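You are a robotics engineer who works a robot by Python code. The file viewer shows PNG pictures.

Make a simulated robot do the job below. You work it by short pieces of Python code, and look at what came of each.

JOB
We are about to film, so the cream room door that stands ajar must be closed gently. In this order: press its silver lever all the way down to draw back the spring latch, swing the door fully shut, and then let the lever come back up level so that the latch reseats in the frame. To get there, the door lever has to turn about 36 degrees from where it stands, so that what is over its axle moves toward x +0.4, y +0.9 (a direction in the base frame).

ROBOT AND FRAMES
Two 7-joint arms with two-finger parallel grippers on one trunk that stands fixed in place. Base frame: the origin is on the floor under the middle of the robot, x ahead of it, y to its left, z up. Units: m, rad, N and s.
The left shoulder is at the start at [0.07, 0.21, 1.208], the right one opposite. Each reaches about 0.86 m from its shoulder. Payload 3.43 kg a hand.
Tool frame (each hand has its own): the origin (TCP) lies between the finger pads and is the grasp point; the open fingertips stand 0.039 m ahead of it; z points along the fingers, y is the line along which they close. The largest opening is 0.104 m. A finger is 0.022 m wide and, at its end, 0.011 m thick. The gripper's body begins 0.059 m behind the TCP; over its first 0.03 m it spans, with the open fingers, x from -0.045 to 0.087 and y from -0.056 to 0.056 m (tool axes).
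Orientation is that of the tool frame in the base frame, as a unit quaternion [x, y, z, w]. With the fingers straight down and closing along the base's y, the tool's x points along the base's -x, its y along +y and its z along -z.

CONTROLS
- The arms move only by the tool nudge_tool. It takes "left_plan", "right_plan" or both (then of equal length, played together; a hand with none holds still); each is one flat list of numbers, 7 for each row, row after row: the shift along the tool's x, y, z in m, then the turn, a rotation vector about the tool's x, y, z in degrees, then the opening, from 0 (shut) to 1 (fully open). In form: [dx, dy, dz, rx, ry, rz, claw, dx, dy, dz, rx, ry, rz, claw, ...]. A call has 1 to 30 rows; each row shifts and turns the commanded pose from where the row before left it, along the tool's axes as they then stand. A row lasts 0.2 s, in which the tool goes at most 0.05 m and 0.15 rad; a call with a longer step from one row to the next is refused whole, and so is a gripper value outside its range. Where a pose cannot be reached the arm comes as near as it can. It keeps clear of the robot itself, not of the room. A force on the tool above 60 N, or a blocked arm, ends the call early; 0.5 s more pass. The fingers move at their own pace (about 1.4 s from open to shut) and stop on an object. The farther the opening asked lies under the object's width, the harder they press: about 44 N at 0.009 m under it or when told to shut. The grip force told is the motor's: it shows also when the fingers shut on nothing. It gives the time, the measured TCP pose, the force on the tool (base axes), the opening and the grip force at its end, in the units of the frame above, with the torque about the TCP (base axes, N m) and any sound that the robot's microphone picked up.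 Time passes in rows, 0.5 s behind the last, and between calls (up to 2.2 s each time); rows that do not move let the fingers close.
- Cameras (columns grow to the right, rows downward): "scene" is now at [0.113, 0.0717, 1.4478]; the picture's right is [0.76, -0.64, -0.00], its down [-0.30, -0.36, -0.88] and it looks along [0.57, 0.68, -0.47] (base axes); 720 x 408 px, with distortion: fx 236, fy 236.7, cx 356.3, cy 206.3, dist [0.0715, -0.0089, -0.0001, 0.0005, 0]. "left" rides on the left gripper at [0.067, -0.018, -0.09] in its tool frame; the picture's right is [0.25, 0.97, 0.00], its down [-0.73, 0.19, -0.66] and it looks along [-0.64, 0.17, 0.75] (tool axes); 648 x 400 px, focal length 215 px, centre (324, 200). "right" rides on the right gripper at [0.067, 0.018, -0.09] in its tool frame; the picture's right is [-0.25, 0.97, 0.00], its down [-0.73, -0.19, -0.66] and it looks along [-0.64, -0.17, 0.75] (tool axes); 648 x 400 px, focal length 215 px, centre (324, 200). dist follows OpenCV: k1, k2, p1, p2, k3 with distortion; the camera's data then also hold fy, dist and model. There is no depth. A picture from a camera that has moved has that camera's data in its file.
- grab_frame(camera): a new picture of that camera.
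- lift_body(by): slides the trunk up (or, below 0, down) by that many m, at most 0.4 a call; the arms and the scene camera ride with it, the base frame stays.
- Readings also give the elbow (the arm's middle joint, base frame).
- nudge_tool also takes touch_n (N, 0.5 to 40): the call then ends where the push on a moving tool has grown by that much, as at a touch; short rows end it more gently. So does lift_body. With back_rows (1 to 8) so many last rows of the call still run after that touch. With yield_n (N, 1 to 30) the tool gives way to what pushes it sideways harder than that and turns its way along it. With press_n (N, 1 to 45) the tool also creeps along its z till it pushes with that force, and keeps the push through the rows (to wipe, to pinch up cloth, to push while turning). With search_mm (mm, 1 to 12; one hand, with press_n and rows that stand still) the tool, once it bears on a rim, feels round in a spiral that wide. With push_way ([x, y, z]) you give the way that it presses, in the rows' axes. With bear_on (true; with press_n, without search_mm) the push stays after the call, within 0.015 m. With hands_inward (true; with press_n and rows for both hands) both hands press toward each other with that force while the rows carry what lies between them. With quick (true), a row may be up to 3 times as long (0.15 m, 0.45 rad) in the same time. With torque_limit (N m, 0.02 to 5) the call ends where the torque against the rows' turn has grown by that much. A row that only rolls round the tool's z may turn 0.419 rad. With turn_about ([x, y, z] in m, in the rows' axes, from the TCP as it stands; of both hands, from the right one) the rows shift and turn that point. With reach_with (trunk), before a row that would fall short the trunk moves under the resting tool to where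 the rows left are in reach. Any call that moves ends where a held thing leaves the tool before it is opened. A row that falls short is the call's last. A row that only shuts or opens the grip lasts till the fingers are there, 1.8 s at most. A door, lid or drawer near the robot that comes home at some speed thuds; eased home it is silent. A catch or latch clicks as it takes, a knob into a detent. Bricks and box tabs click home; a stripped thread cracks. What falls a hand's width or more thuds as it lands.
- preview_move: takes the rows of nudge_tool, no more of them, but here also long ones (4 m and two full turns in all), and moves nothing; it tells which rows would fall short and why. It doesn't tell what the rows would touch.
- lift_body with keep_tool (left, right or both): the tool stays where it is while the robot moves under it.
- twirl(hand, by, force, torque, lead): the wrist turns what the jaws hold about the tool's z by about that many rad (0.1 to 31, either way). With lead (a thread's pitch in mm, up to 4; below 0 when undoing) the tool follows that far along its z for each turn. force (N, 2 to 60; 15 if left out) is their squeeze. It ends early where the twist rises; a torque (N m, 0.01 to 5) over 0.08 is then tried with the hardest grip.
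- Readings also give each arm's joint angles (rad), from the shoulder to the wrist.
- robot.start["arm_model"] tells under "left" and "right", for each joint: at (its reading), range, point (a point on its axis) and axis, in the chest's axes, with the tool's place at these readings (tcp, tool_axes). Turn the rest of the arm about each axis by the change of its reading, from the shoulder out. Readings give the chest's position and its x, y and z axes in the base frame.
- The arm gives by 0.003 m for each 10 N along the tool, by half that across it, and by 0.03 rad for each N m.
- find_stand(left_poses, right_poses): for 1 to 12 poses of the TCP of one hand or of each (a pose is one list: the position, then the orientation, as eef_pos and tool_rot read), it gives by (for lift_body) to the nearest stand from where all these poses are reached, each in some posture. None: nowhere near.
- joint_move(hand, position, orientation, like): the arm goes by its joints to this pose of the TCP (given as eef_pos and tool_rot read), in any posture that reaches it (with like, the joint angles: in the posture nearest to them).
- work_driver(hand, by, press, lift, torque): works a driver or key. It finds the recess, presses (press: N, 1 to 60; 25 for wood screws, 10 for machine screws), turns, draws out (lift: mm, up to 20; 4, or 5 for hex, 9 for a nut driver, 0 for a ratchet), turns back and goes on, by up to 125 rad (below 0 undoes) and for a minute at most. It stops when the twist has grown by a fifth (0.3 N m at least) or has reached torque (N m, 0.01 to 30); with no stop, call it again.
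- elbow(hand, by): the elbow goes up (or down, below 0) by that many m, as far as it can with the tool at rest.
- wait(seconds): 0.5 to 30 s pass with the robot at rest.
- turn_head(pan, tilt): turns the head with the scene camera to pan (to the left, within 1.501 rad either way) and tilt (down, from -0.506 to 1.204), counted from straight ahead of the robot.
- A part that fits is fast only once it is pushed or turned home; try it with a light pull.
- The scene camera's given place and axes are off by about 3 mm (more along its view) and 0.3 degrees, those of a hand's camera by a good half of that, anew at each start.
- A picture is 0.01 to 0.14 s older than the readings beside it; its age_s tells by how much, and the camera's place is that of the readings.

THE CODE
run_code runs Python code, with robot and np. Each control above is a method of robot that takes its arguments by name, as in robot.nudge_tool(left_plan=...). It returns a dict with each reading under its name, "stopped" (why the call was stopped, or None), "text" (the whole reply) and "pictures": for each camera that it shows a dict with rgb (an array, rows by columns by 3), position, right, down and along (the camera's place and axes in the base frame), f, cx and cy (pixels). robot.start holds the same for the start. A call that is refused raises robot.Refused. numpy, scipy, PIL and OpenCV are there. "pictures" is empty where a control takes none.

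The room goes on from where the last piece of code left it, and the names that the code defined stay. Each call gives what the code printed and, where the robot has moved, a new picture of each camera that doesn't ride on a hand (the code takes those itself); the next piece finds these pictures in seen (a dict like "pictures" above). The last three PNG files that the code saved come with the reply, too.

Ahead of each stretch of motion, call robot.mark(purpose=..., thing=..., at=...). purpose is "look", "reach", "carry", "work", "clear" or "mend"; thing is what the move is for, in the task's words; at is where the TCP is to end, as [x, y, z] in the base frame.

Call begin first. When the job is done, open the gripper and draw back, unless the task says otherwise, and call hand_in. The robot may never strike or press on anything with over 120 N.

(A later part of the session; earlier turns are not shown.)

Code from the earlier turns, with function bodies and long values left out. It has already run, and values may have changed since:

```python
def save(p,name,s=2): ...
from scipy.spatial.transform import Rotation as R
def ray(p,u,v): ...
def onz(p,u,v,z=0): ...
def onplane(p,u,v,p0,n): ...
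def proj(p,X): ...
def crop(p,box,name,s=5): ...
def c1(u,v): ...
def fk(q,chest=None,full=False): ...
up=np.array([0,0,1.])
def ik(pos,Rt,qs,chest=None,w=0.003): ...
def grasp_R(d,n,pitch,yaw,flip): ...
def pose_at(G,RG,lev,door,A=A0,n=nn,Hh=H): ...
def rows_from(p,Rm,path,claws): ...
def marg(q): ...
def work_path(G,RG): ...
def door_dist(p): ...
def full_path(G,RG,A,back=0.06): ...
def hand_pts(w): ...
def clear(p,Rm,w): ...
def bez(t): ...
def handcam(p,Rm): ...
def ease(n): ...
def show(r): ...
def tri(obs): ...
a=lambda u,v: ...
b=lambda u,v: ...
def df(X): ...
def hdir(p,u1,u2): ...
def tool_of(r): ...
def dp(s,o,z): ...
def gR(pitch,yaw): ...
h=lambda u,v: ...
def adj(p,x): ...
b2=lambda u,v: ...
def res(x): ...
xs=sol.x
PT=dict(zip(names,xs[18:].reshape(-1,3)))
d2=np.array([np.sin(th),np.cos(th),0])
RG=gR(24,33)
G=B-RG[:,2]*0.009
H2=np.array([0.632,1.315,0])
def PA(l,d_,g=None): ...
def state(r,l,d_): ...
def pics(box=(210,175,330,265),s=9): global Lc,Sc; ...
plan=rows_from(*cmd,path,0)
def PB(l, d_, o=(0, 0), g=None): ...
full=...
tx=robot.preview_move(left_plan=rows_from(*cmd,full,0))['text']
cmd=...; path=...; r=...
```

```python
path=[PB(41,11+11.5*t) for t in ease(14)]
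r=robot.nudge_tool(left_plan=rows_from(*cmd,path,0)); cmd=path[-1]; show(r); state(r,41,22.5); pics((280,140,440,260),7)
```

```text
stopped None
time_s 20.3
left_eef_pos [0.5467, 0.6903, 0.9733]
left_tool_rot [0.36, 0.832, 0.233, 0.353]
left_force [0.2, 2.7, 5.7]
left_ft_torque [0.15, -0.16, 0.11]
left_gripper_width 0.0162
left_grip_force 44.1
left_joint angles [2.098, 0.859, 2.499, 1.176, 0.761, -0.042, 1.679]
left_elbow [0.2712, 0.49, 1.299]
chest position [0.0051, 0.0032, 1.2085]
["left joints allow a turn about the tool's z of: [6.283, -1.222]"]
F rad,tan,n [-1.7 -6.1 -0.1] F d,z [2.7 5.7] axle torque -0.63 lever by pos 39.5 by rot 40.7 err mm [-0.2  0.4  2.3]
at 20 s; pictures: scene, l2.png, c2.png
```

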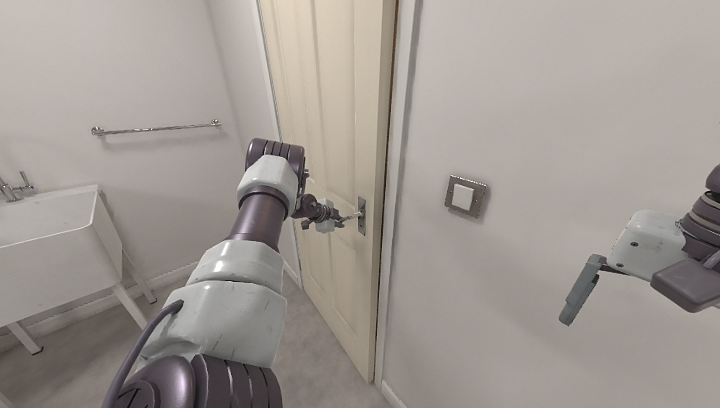

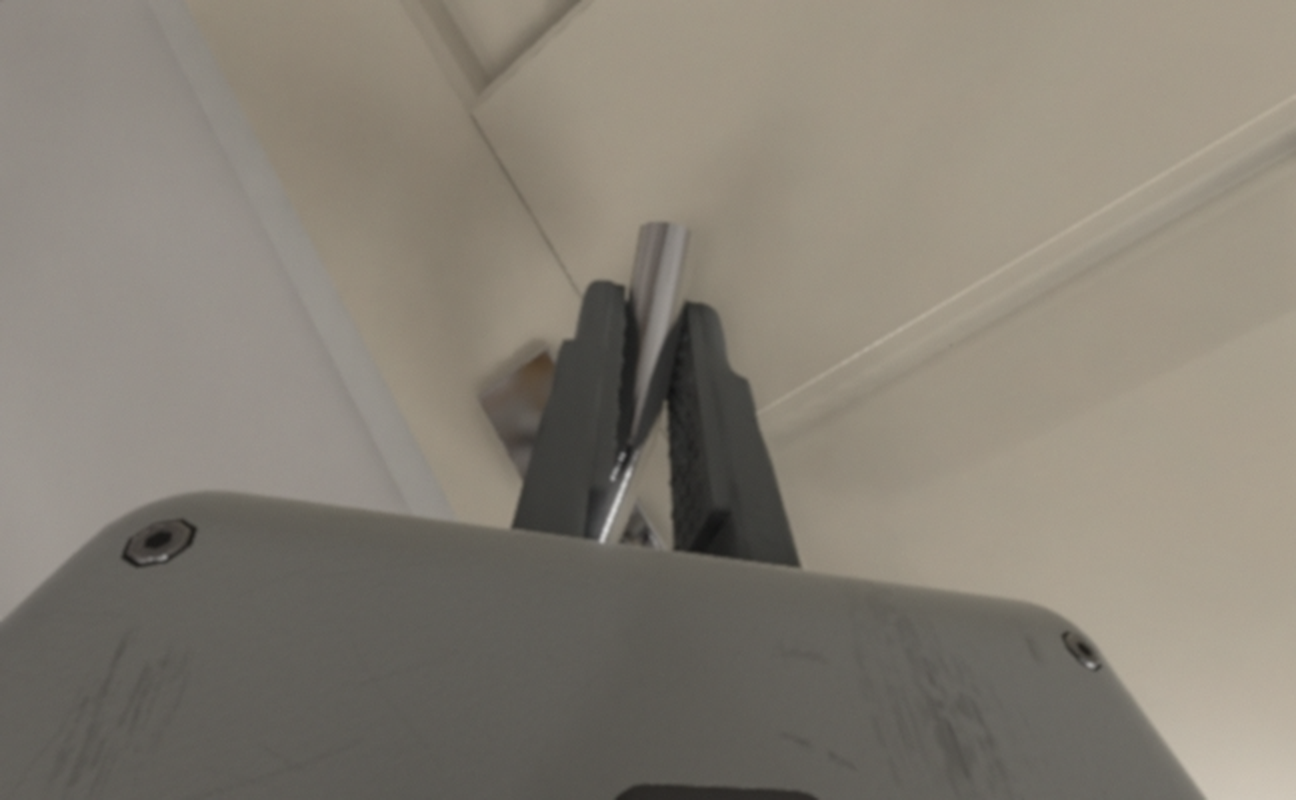

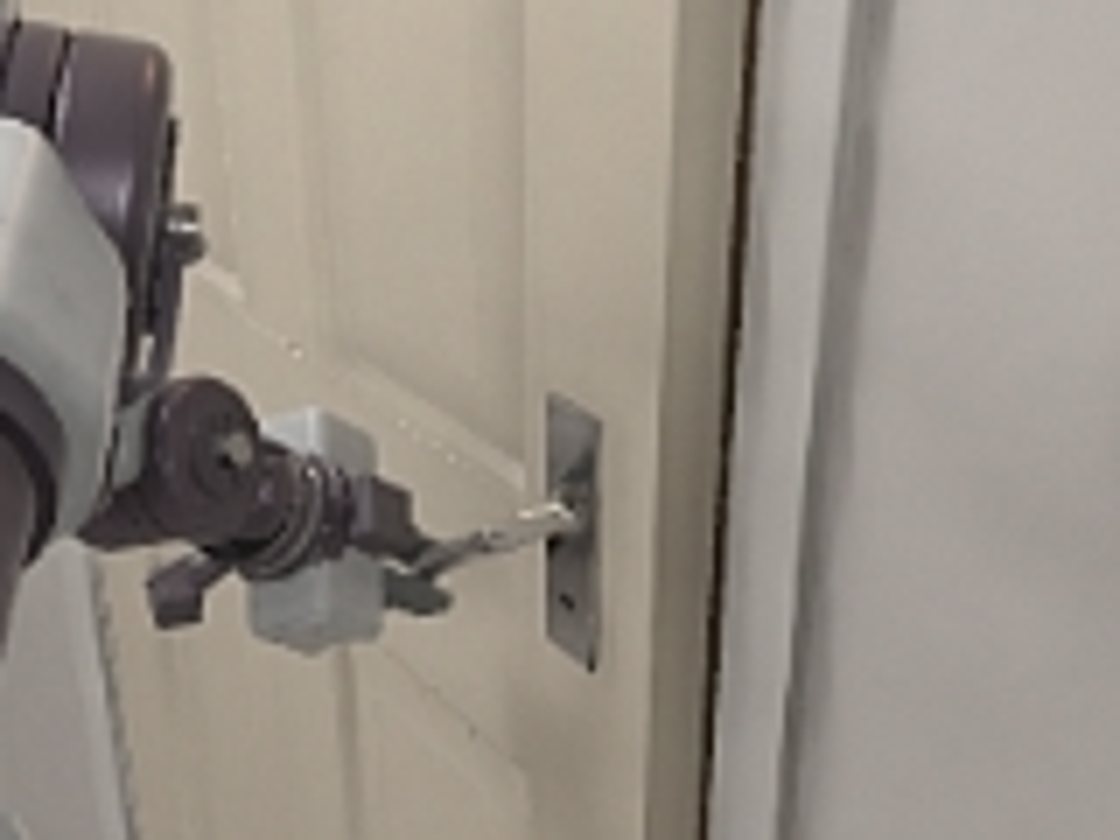

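```python
angs=list(np.arange(22.8,24.01,0.3))+list(np.arange(24.16,27.2,0.16))
path=[PB(41,x) for x in angs]; print(len(path))
plan=rows_from(*cmd,path,0); tx=robot.preview_move(left_plan=plan)['text']; print(tx)
if tx.startswith('every'):
    robot.mark(purpose='work',thing='ease the cream door fully shut',at=[float(x) for x in PB(41,25.5)[0]])
    r=robot.nudge_tool(left_plan=plan,touch_n=7); show(r)
    pm,Rm=tool_of(r); xx=np.linspace(22,28,601); dm=xx[np.argmin([np.linalg.norm(PB(41,x)[0]-pm) for x in xx])]; print('door angle',dm)
    cmd=PB(41,dm); state(r,41,dm); pics((280,140,440,260),7)
```

```text
24
every row is in reach
stopped stopped in row 23 (left hand): the force on the tool changed by as much as was asked; the commanded pose now lies on the row's line, as far along as the tool got
time_s 25.4
left_eef_pos [0.5884, 0.685, 0.9733]
left_tool_rot [0.333, 0.843, 0.244, 0.346]
left_force [-1.2, -0.8, 5.3]
left_ft_torque [0.06, -0.01, -0.05]
left_gripper_width 0.0162
left_grip_force 43.2
left_joint angles [1.833, 0.639, 2.227, 1.012, 0.909, -0.29, 2.178]
left_elbow [0.3328, 0.4421, 1.2598]
chest position [0.0035, 0.003, 1.2071]
["left joints allow a turn about the tool's z of: [6.283, -1.047]", 'heard: click', "stopped in row 23 (left hand): the force on the tool changed by as much as was asked; the commanded pose now lies on the row's line, as far along as the tool got"]
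door angle 26.29
F rad,tan,n [-4.1 -3.5  1.2] F d,z [-0.8  5.3] axle torque -0.34 lever by pos 40.0 by rot 40.8 err mm [-0.  -0.6  2.3]
at 25 s; pictures: scene, l2.png, c2.png
```

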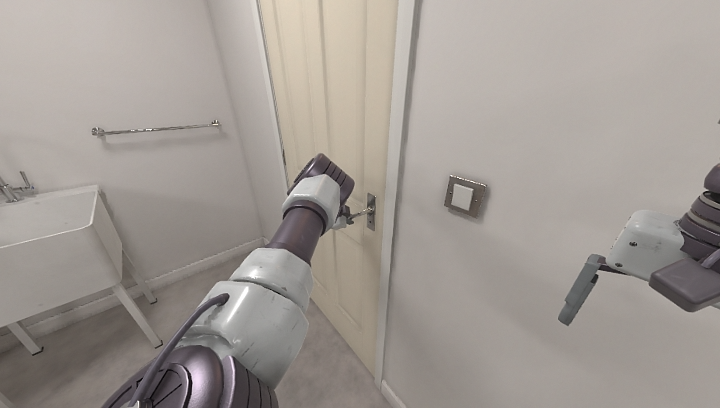

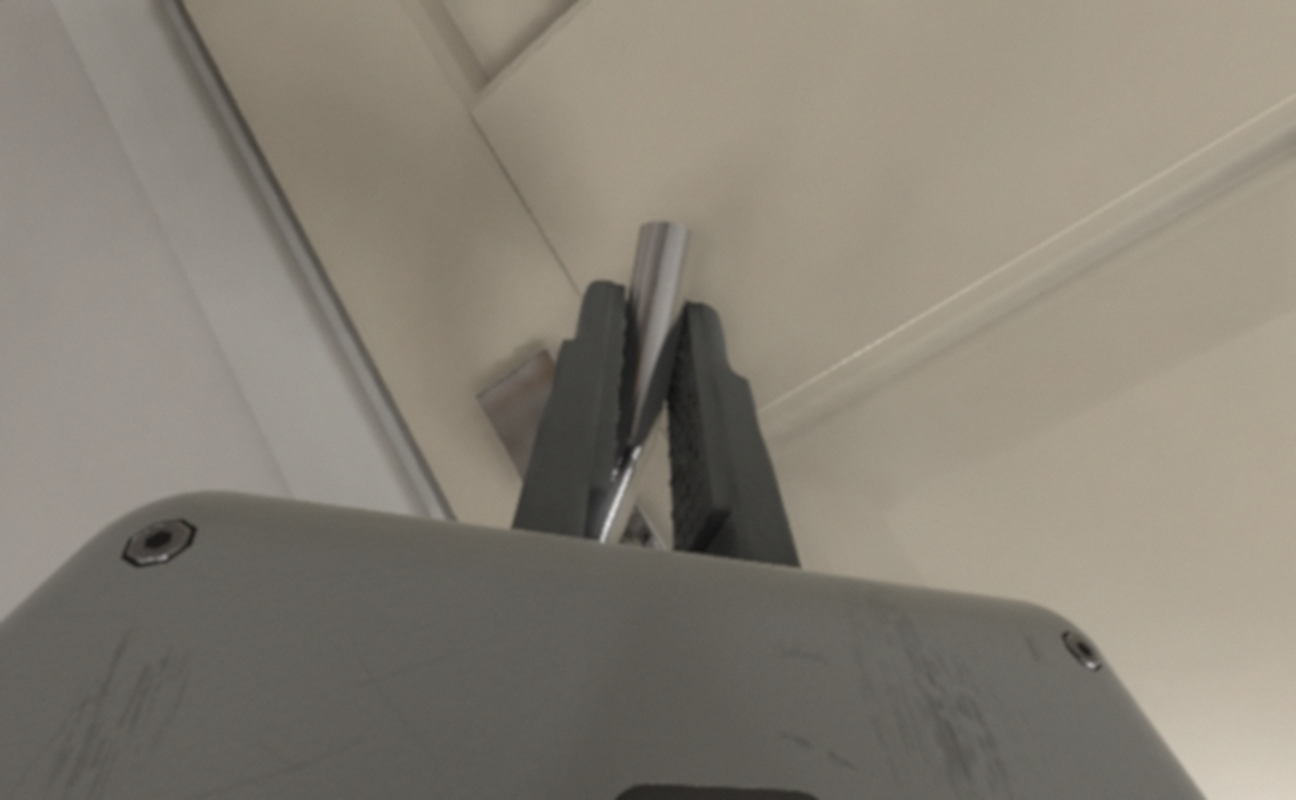

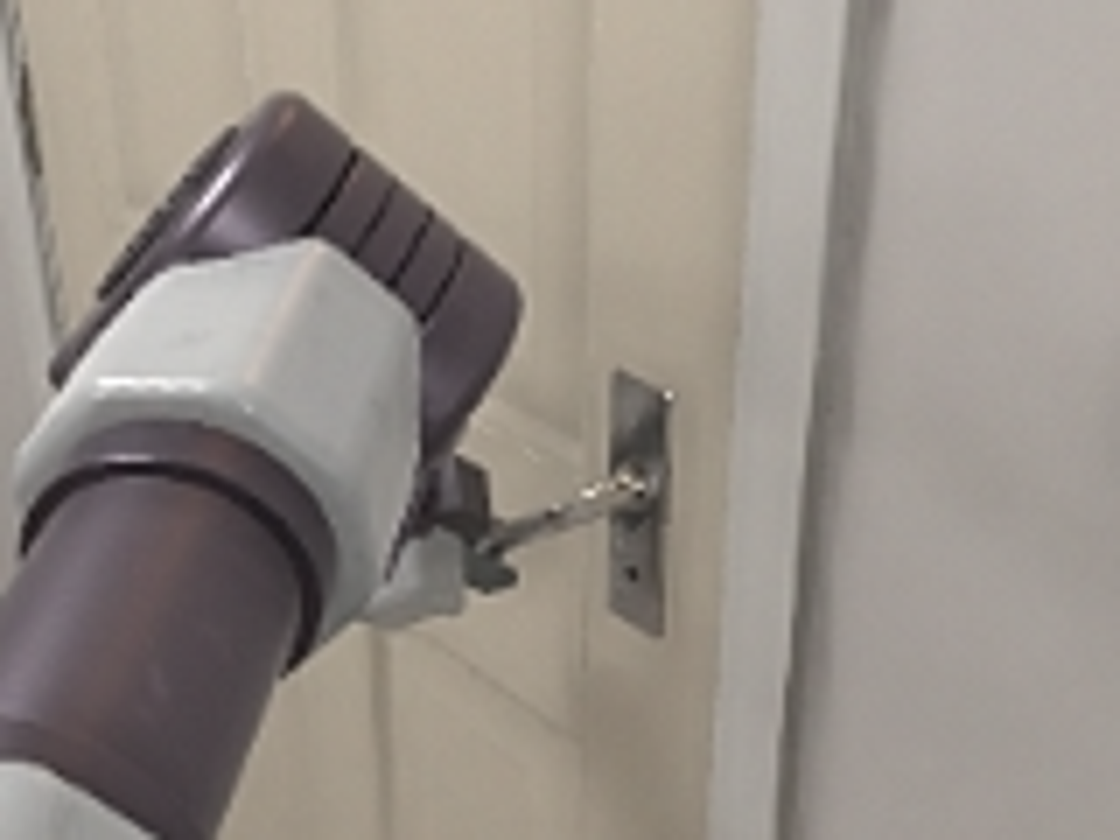

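```python
Sa=adj(Sc,xs[7:14]); print('door bottom',onz(Sa,312,300,0.008),onz(Sa,374,376,0.008),'frame',onz(Sa,376,385))
DS=dm+0.2
path=[PB(41,dm+0.1,(-0.0003,0)),PB(41,DS,(-0.0006,0))]
robot.mark(purpose='work',thing='press the cream door lightly against its stop',at=[float(x) for x in path[-1][0]])
r=robot.nudge_tool(left_plan=rows_from(*cmd,path,0)); cmd=path[-1]; show(r); state(r,41,dm)
```

```text
door bottom [0.649 1.21  0.008] [0.655 0.564 0.008] frame [0.637 0.53  0.   ]
stopped None
time_s 26.0
left_eef_pos [0.5884, 0.685, 0.9732]
left_tool_rot [0.332, 0.843, 0.244, 0.347]
left_force [-5.2, -1.1, 6.1]
left_ft_torque [0.15, -0.12, -0.34]
left_gripper_width 0.0162
left_grip_force 44.4
left_joint angles [1.829, 0.641, 2.231, 1.005, 0.906, -0.288, 2.183]
left_elbow [0.3366, 0.4402, 1.2606]
chest position [0.0023, 0.0018, 1.2074]
["left joints allow a turn about the tool's z of: [6.283, -1.047]"]
F rad,tan,n [-4.7 -4.   5.2] F d,z [-0.9  6.1] axle torque -0.47 lever by pos 40.0 by rot 40.9 err mm [-2.2  0.2  2.2]
at 26 s; pictures: scene
```

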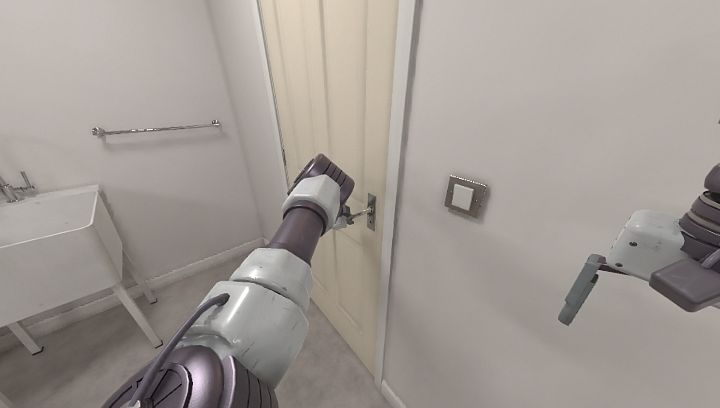

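```python
path=[PB(41*(1-t),DS+0.03*t,(-0.0006-0.0006*t,0)) for t in ease(13)]
plan=rows_from(*cmd,path,0); tx=robot.preview_move(left_plan=plan)['text']; print(tx)
if tx.startswith('every'):
    robot.mark(purpose='work',thing='let the silver lever come back up level',at=[float(x) for x in path[-1][0]])
    r=robot.nudge_tool(left_plan=plan); cmd=path[-1]; show(r); state(r,0,dm); pics((280,140,440,260),7)
```

```text
every row is in reach
stopped None
time_s 29.0
left_eef_pos [0.5893, 0.6994, 1.0239]
left_tool_rot [0.431, 0.713, 0.516, 0.2]
left_force [-4.8, -4.7, 2.7]
left_ft_torque [-0.13, -0.09, -0.23]
left_gripper_width 0.0162
left_grip_force 43.7
left_joint angles [1.82, 0.33, 2.14, 1.393, 0.384, -0.703, 1.988]
left_elbow [0.3896, 0.35, 1.2724]
chest position [0.0043, 0.0027, 1.208]
["left joints allow a turn about the tool's z of: [6.283, -1.396]"]
F rad,tan,n [-4.6 -2.7  4.9] F d,z [-4.6  2.7] axle torque -0.08 lever by pos -0.8 by rot 0.6 err mm [-1.1 -3.2  0.9]
at 29 s; pictures: scene, l2.png, c2.png
```

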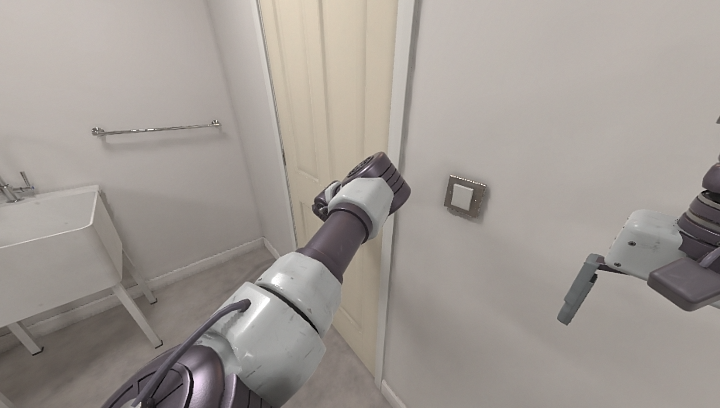

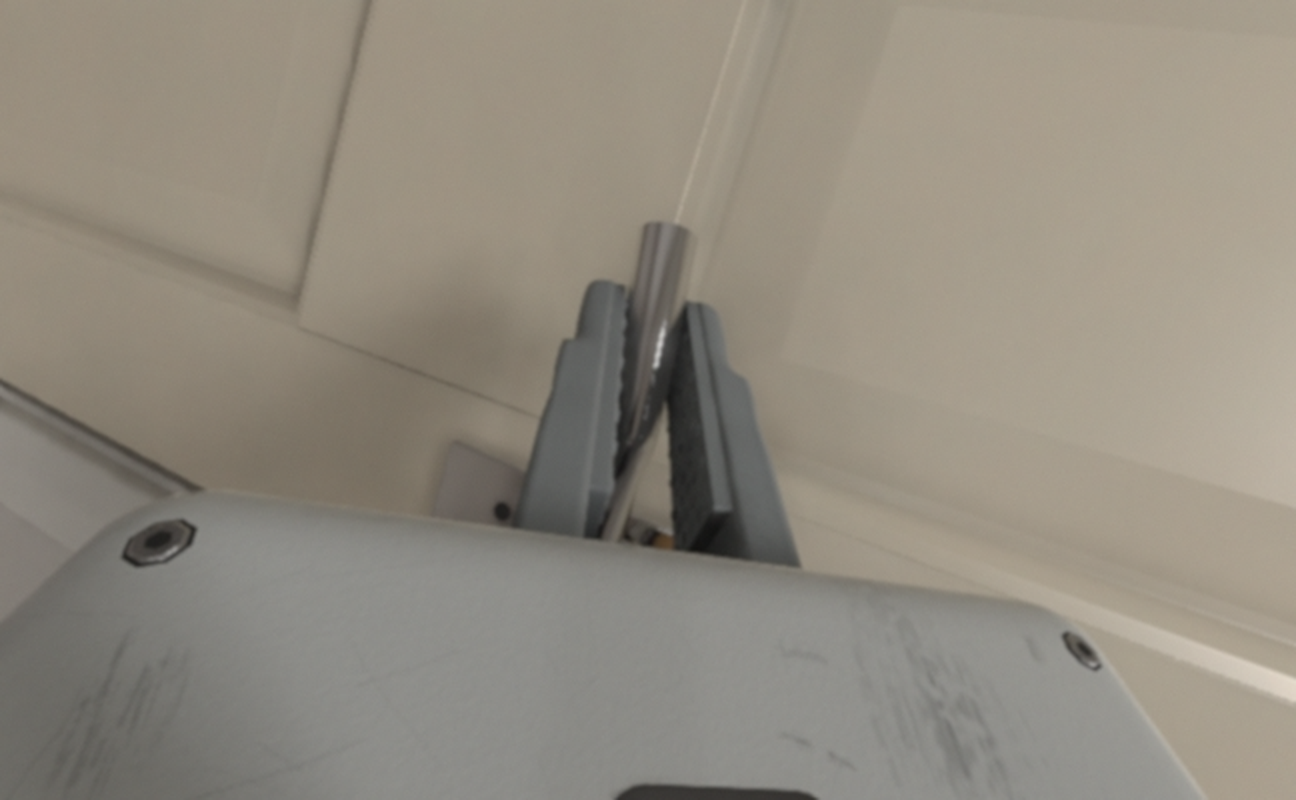

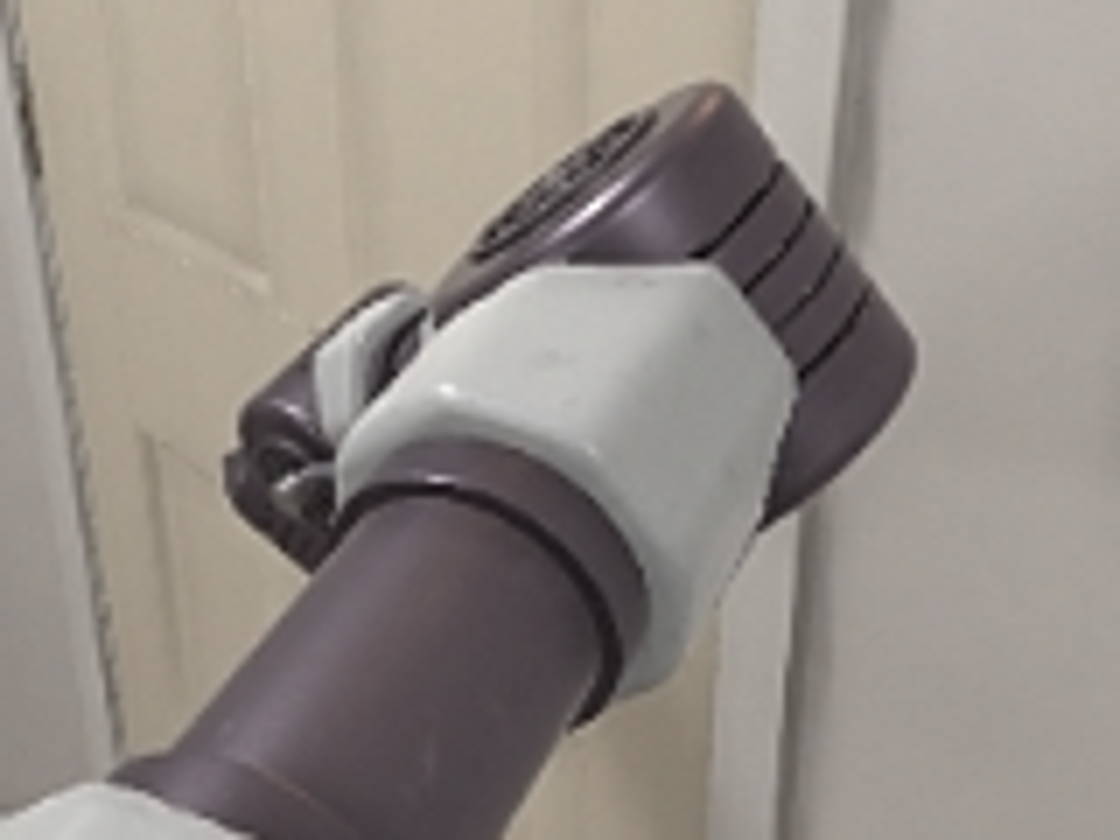

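```python
path=[PB(0,DS+0.03-0.7*t,(-0.0012-0.0015*t,0)) for t in (0.25,0.5,0.75,1)]
robot.mark(purpose='work',thing='check with a light pull that the latch holds the door',at=[float(x) for x in path[-1][0]])
r=robot.nudge_tool(left_plan=rows_from(*cmd,path,0)); cmd=path[-1]; show(r); state(r,0,dm); pics((280,140,440,260),7)
```

```text
stopped None
time_s 30.2
left_eef_pos [0.588, 0.6992, 1.0242]
left_tool_rot [0.433, 0.712, 0.516, 0.199]
left_force [2.6, -0.3, 2.8]
left_ft_torque [-0.11, -0.15, 0.08]
left_gripper_width 0.0162
left_grip_force 43.4
left_joint angles [1.824, 0.326, 2.131, 1.41, 0.396, -0.719, 1.977]
left_elbow [0.3921, 0.3475, 1.2763]
chest position [0.0051, 0.0031, 1.2077]
["left joints allow a turn about the tool's z of: [6.283, -1.571]"]
F rad,tan,n [-0.4 -2.8 -2.6] F d,z [-0.4  2.8] axle torque -0.09 lever by pos -1.0 by rot 0.4 err mm [ 5.1 -2.4  1.2]
at 30 s; pictures: scene, l2.png, c2.png
```

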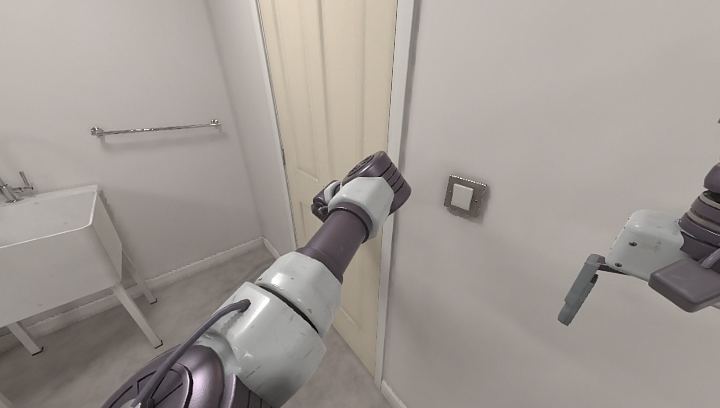

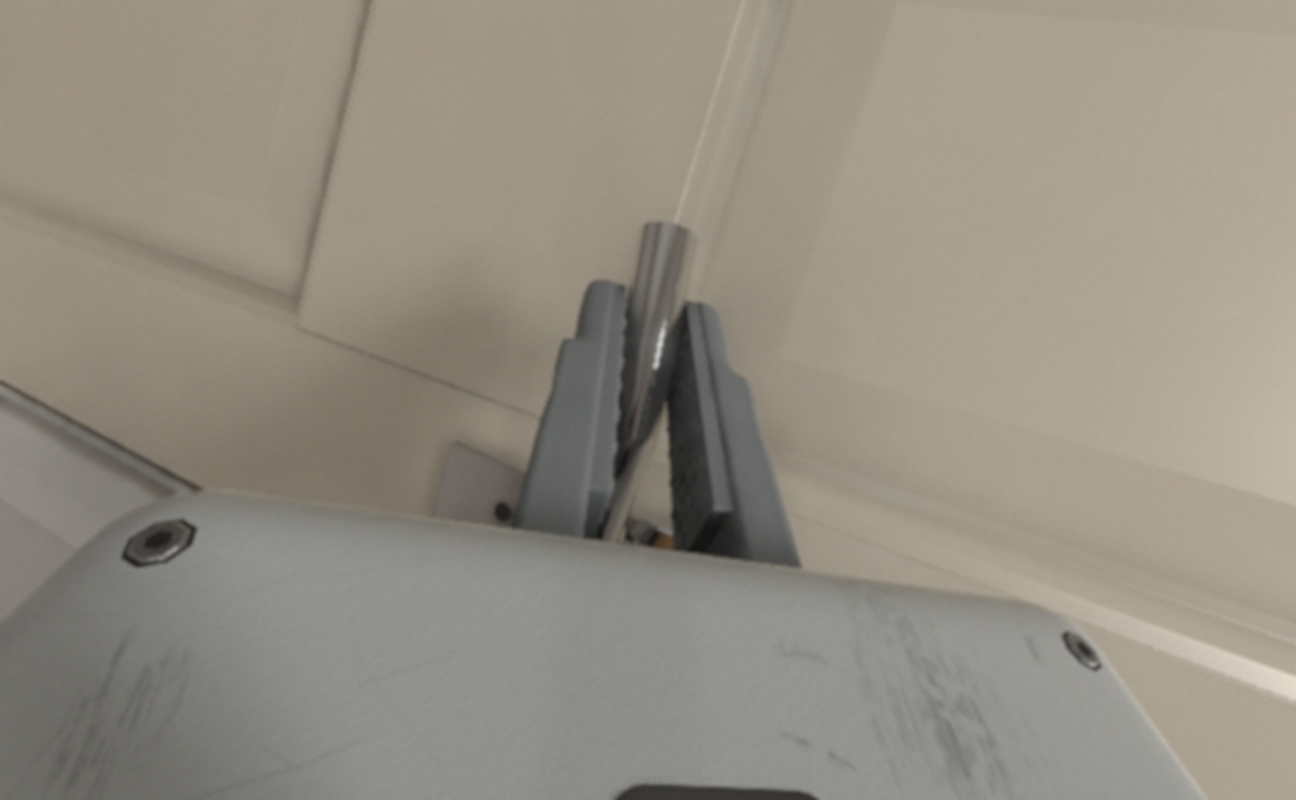

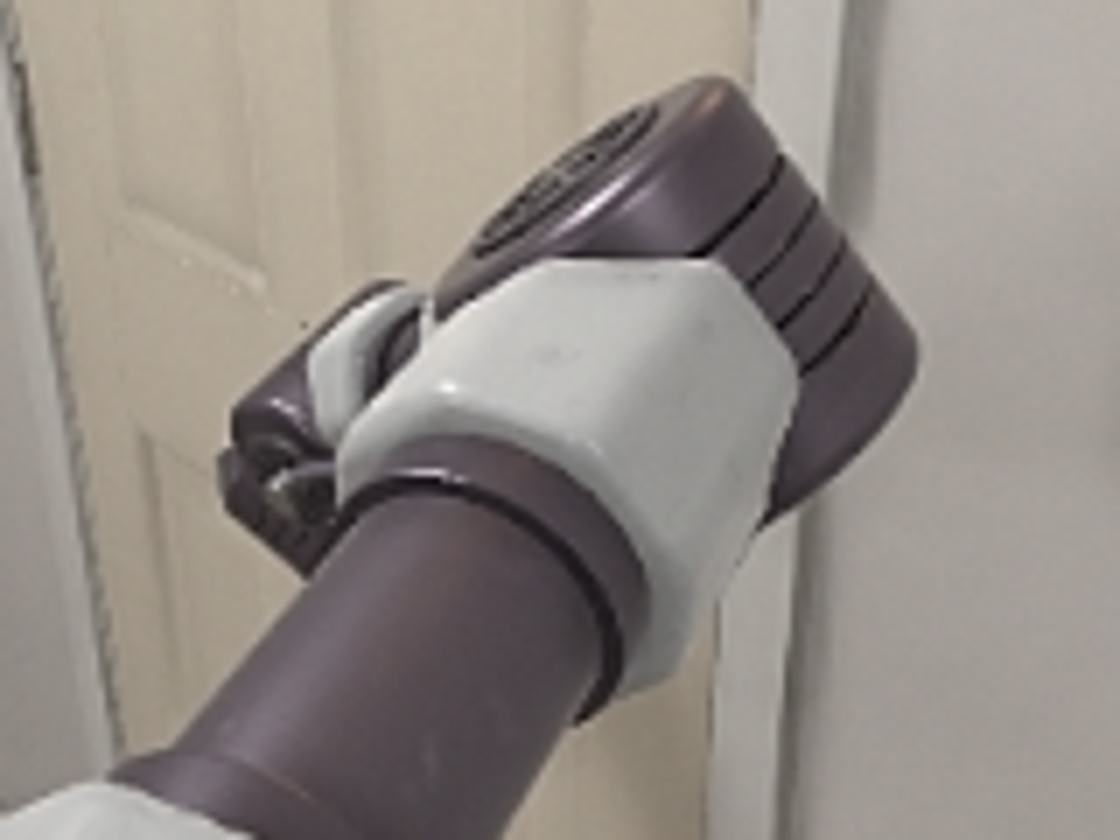

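```python
path=[PB(0,DS-0.67-0.45*t,(-0.0027,0)) for t in (0.33,0.67,1)]
r=robot.nudge_tool(left_plan=rows_from(*cmd,path,0)); cmd=path[-1]; show(r); state(r,0,dm)
```

```text
stopped None
time_s 31.2
left_eef_pos [0.5879, 0.6992, 1.0243]
left_tool_rot [0.435, 0.71, 0.516, 0.198]
left_force [13.4, 2.3, 3.0]
left_ft_torque [-0.14, 0.01, 0.38]
left_gripper_width 0.0162
left_grip_force 43.9
left_joint angles [1.826, 0.326, 2.124, 1.417, 0.408, -0.726, 1.969]
left_elbow [0.3921, 0.3475, 1.2763]
chest position [0.007, 0.0031, 1.2084]
["left joints allow a turn about the tool's z of: [6.283, -1.571]"]
F rad,tan,n [  1.9  -3.  -13.5] F d,z [1.9 3. ] axle torque -0.08 lever by pos -1.1 by rot 0.2 err mm [ 9.8 -2.8  1.3]
at 31 s; pictures: scene
```

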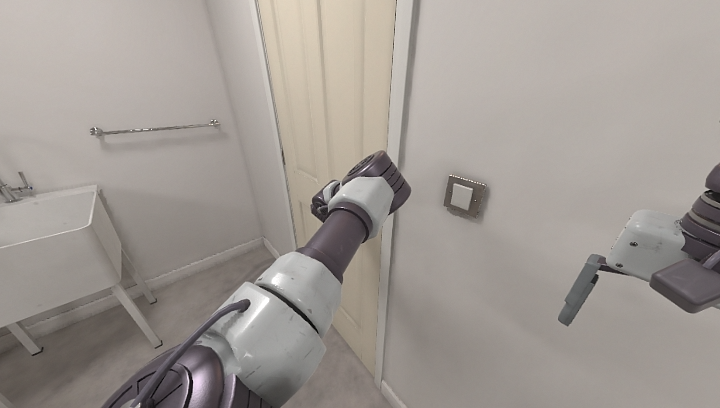

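```python
o=(-0.0027,0); DN=DS-0.27
path=[PB(0,DS-0.7,o),PB(0,DN,o),PB(0,DN,o)]; cl=[0,0,0.42]
for t in ease(10):
    x=0.17*t; path.append(PB(0,DN,o,g=G-RG[:,2]*x)); cl.append(float(np.clip(0.42+(x-0.03)*5,0.42,1)))
plan=rows_from(*cmd,path,cl); plan[14:20]=[0]*6
tx=robot.preview_move(left_plan=plan)['text']; print(tx)
if tx.startswith('every'):
    robot.mark(purpose='clear',thing='let go of the silver lever and draw back',at=[float(x) for x in path[-1][0]])
    r=robot.nudge_tool(left_plan=plan); cmd=path[-1]; show(r); pics((280,140,440,260),7)
    Rd=R.from_rotvec(up*np.radians(dm)).as_matrix()
    uv=proj(adj(Lc,xs[:7]),[H2+Rd@(PT[k]-H2) for k in ('collar','elbow','bend','tip','key','ptop','pbot')]); print((uv+.5)*2)
```

```text
every row is in reach
stopped None
time_s 34.5
left_eef_pos [0.4659, 0.6036, 1.0892]
left_tool_rot [0.433, 0.71, 0.519, 0.195]
left_force [-0.8, 1.0, -0.2]
left_ft_torque [0.0, 0.01, 0.03]
left_gripper_width 0.104
left_grip_force 0.0
left_joint angles [2.026, 0.182, 1.874, 2.096, 1.072, -0.976, 1.328]
left_elbow [0.3814, 0.3044, 1.3522]
chest position [0.0044, 0.0018, 1.2074]
["left joints allow a turn about the tool's z of: [4.538, -2.094]"]
[[634.917 328.108]
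 [611.306 313.565]
 [642.177 209.458]
 [660.216 110.688]
 [564.881 308.212]
 [707.241 379.032]
 [520.067 323.842]]
at 34 s; pictures: scene, l2.png, c2.png
```

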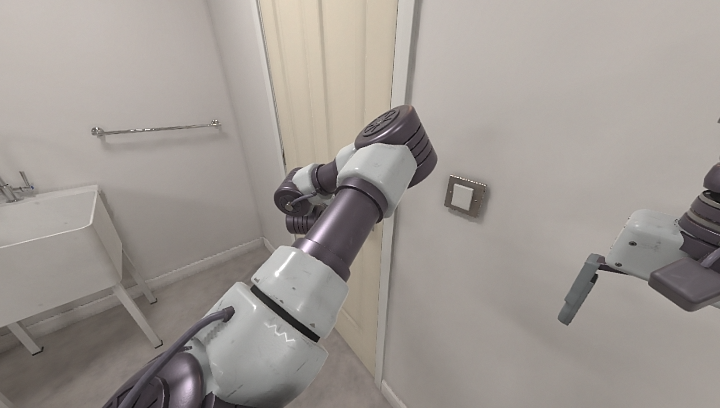

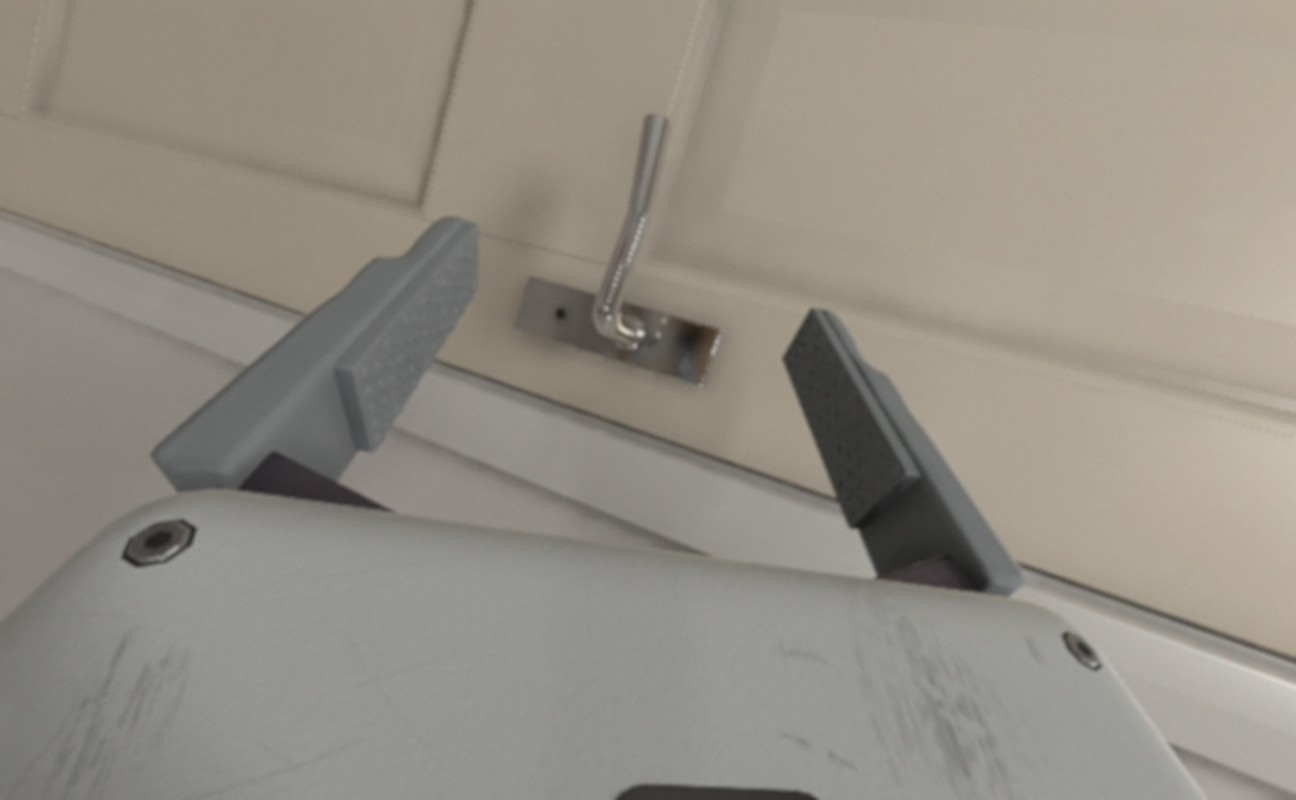

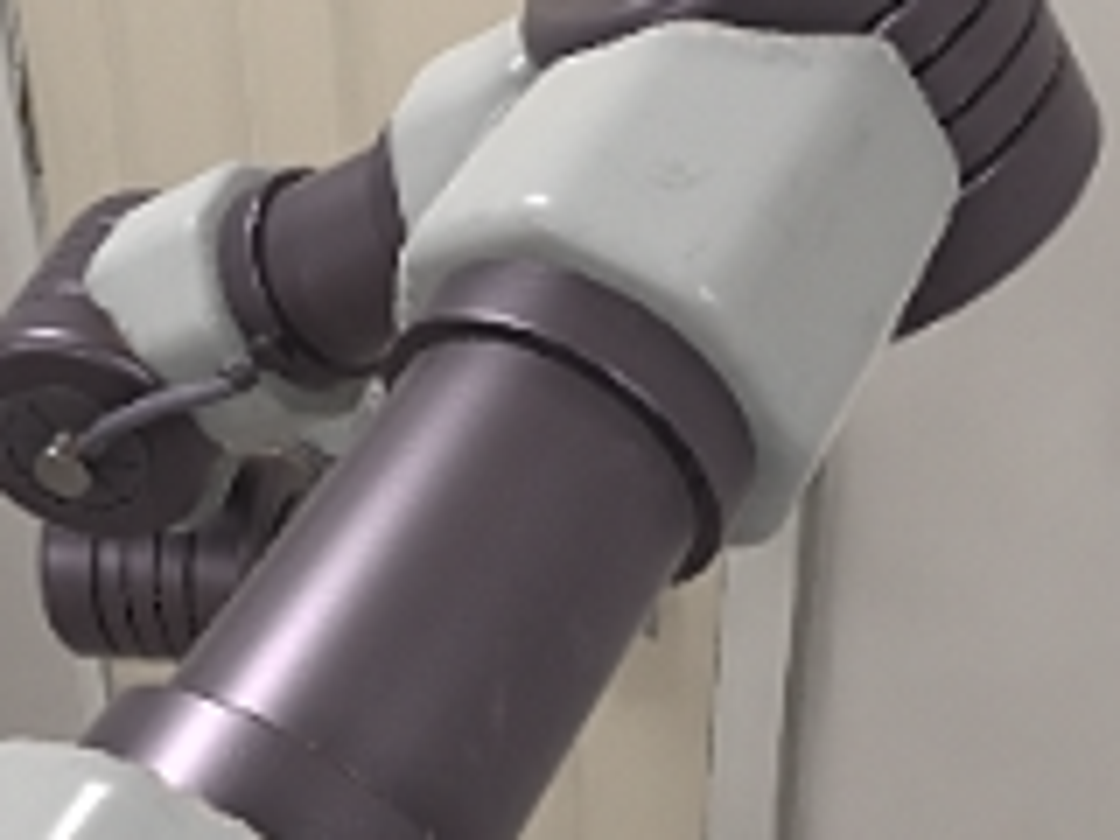

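Request:
hand_in()

```text
Handed in.
```

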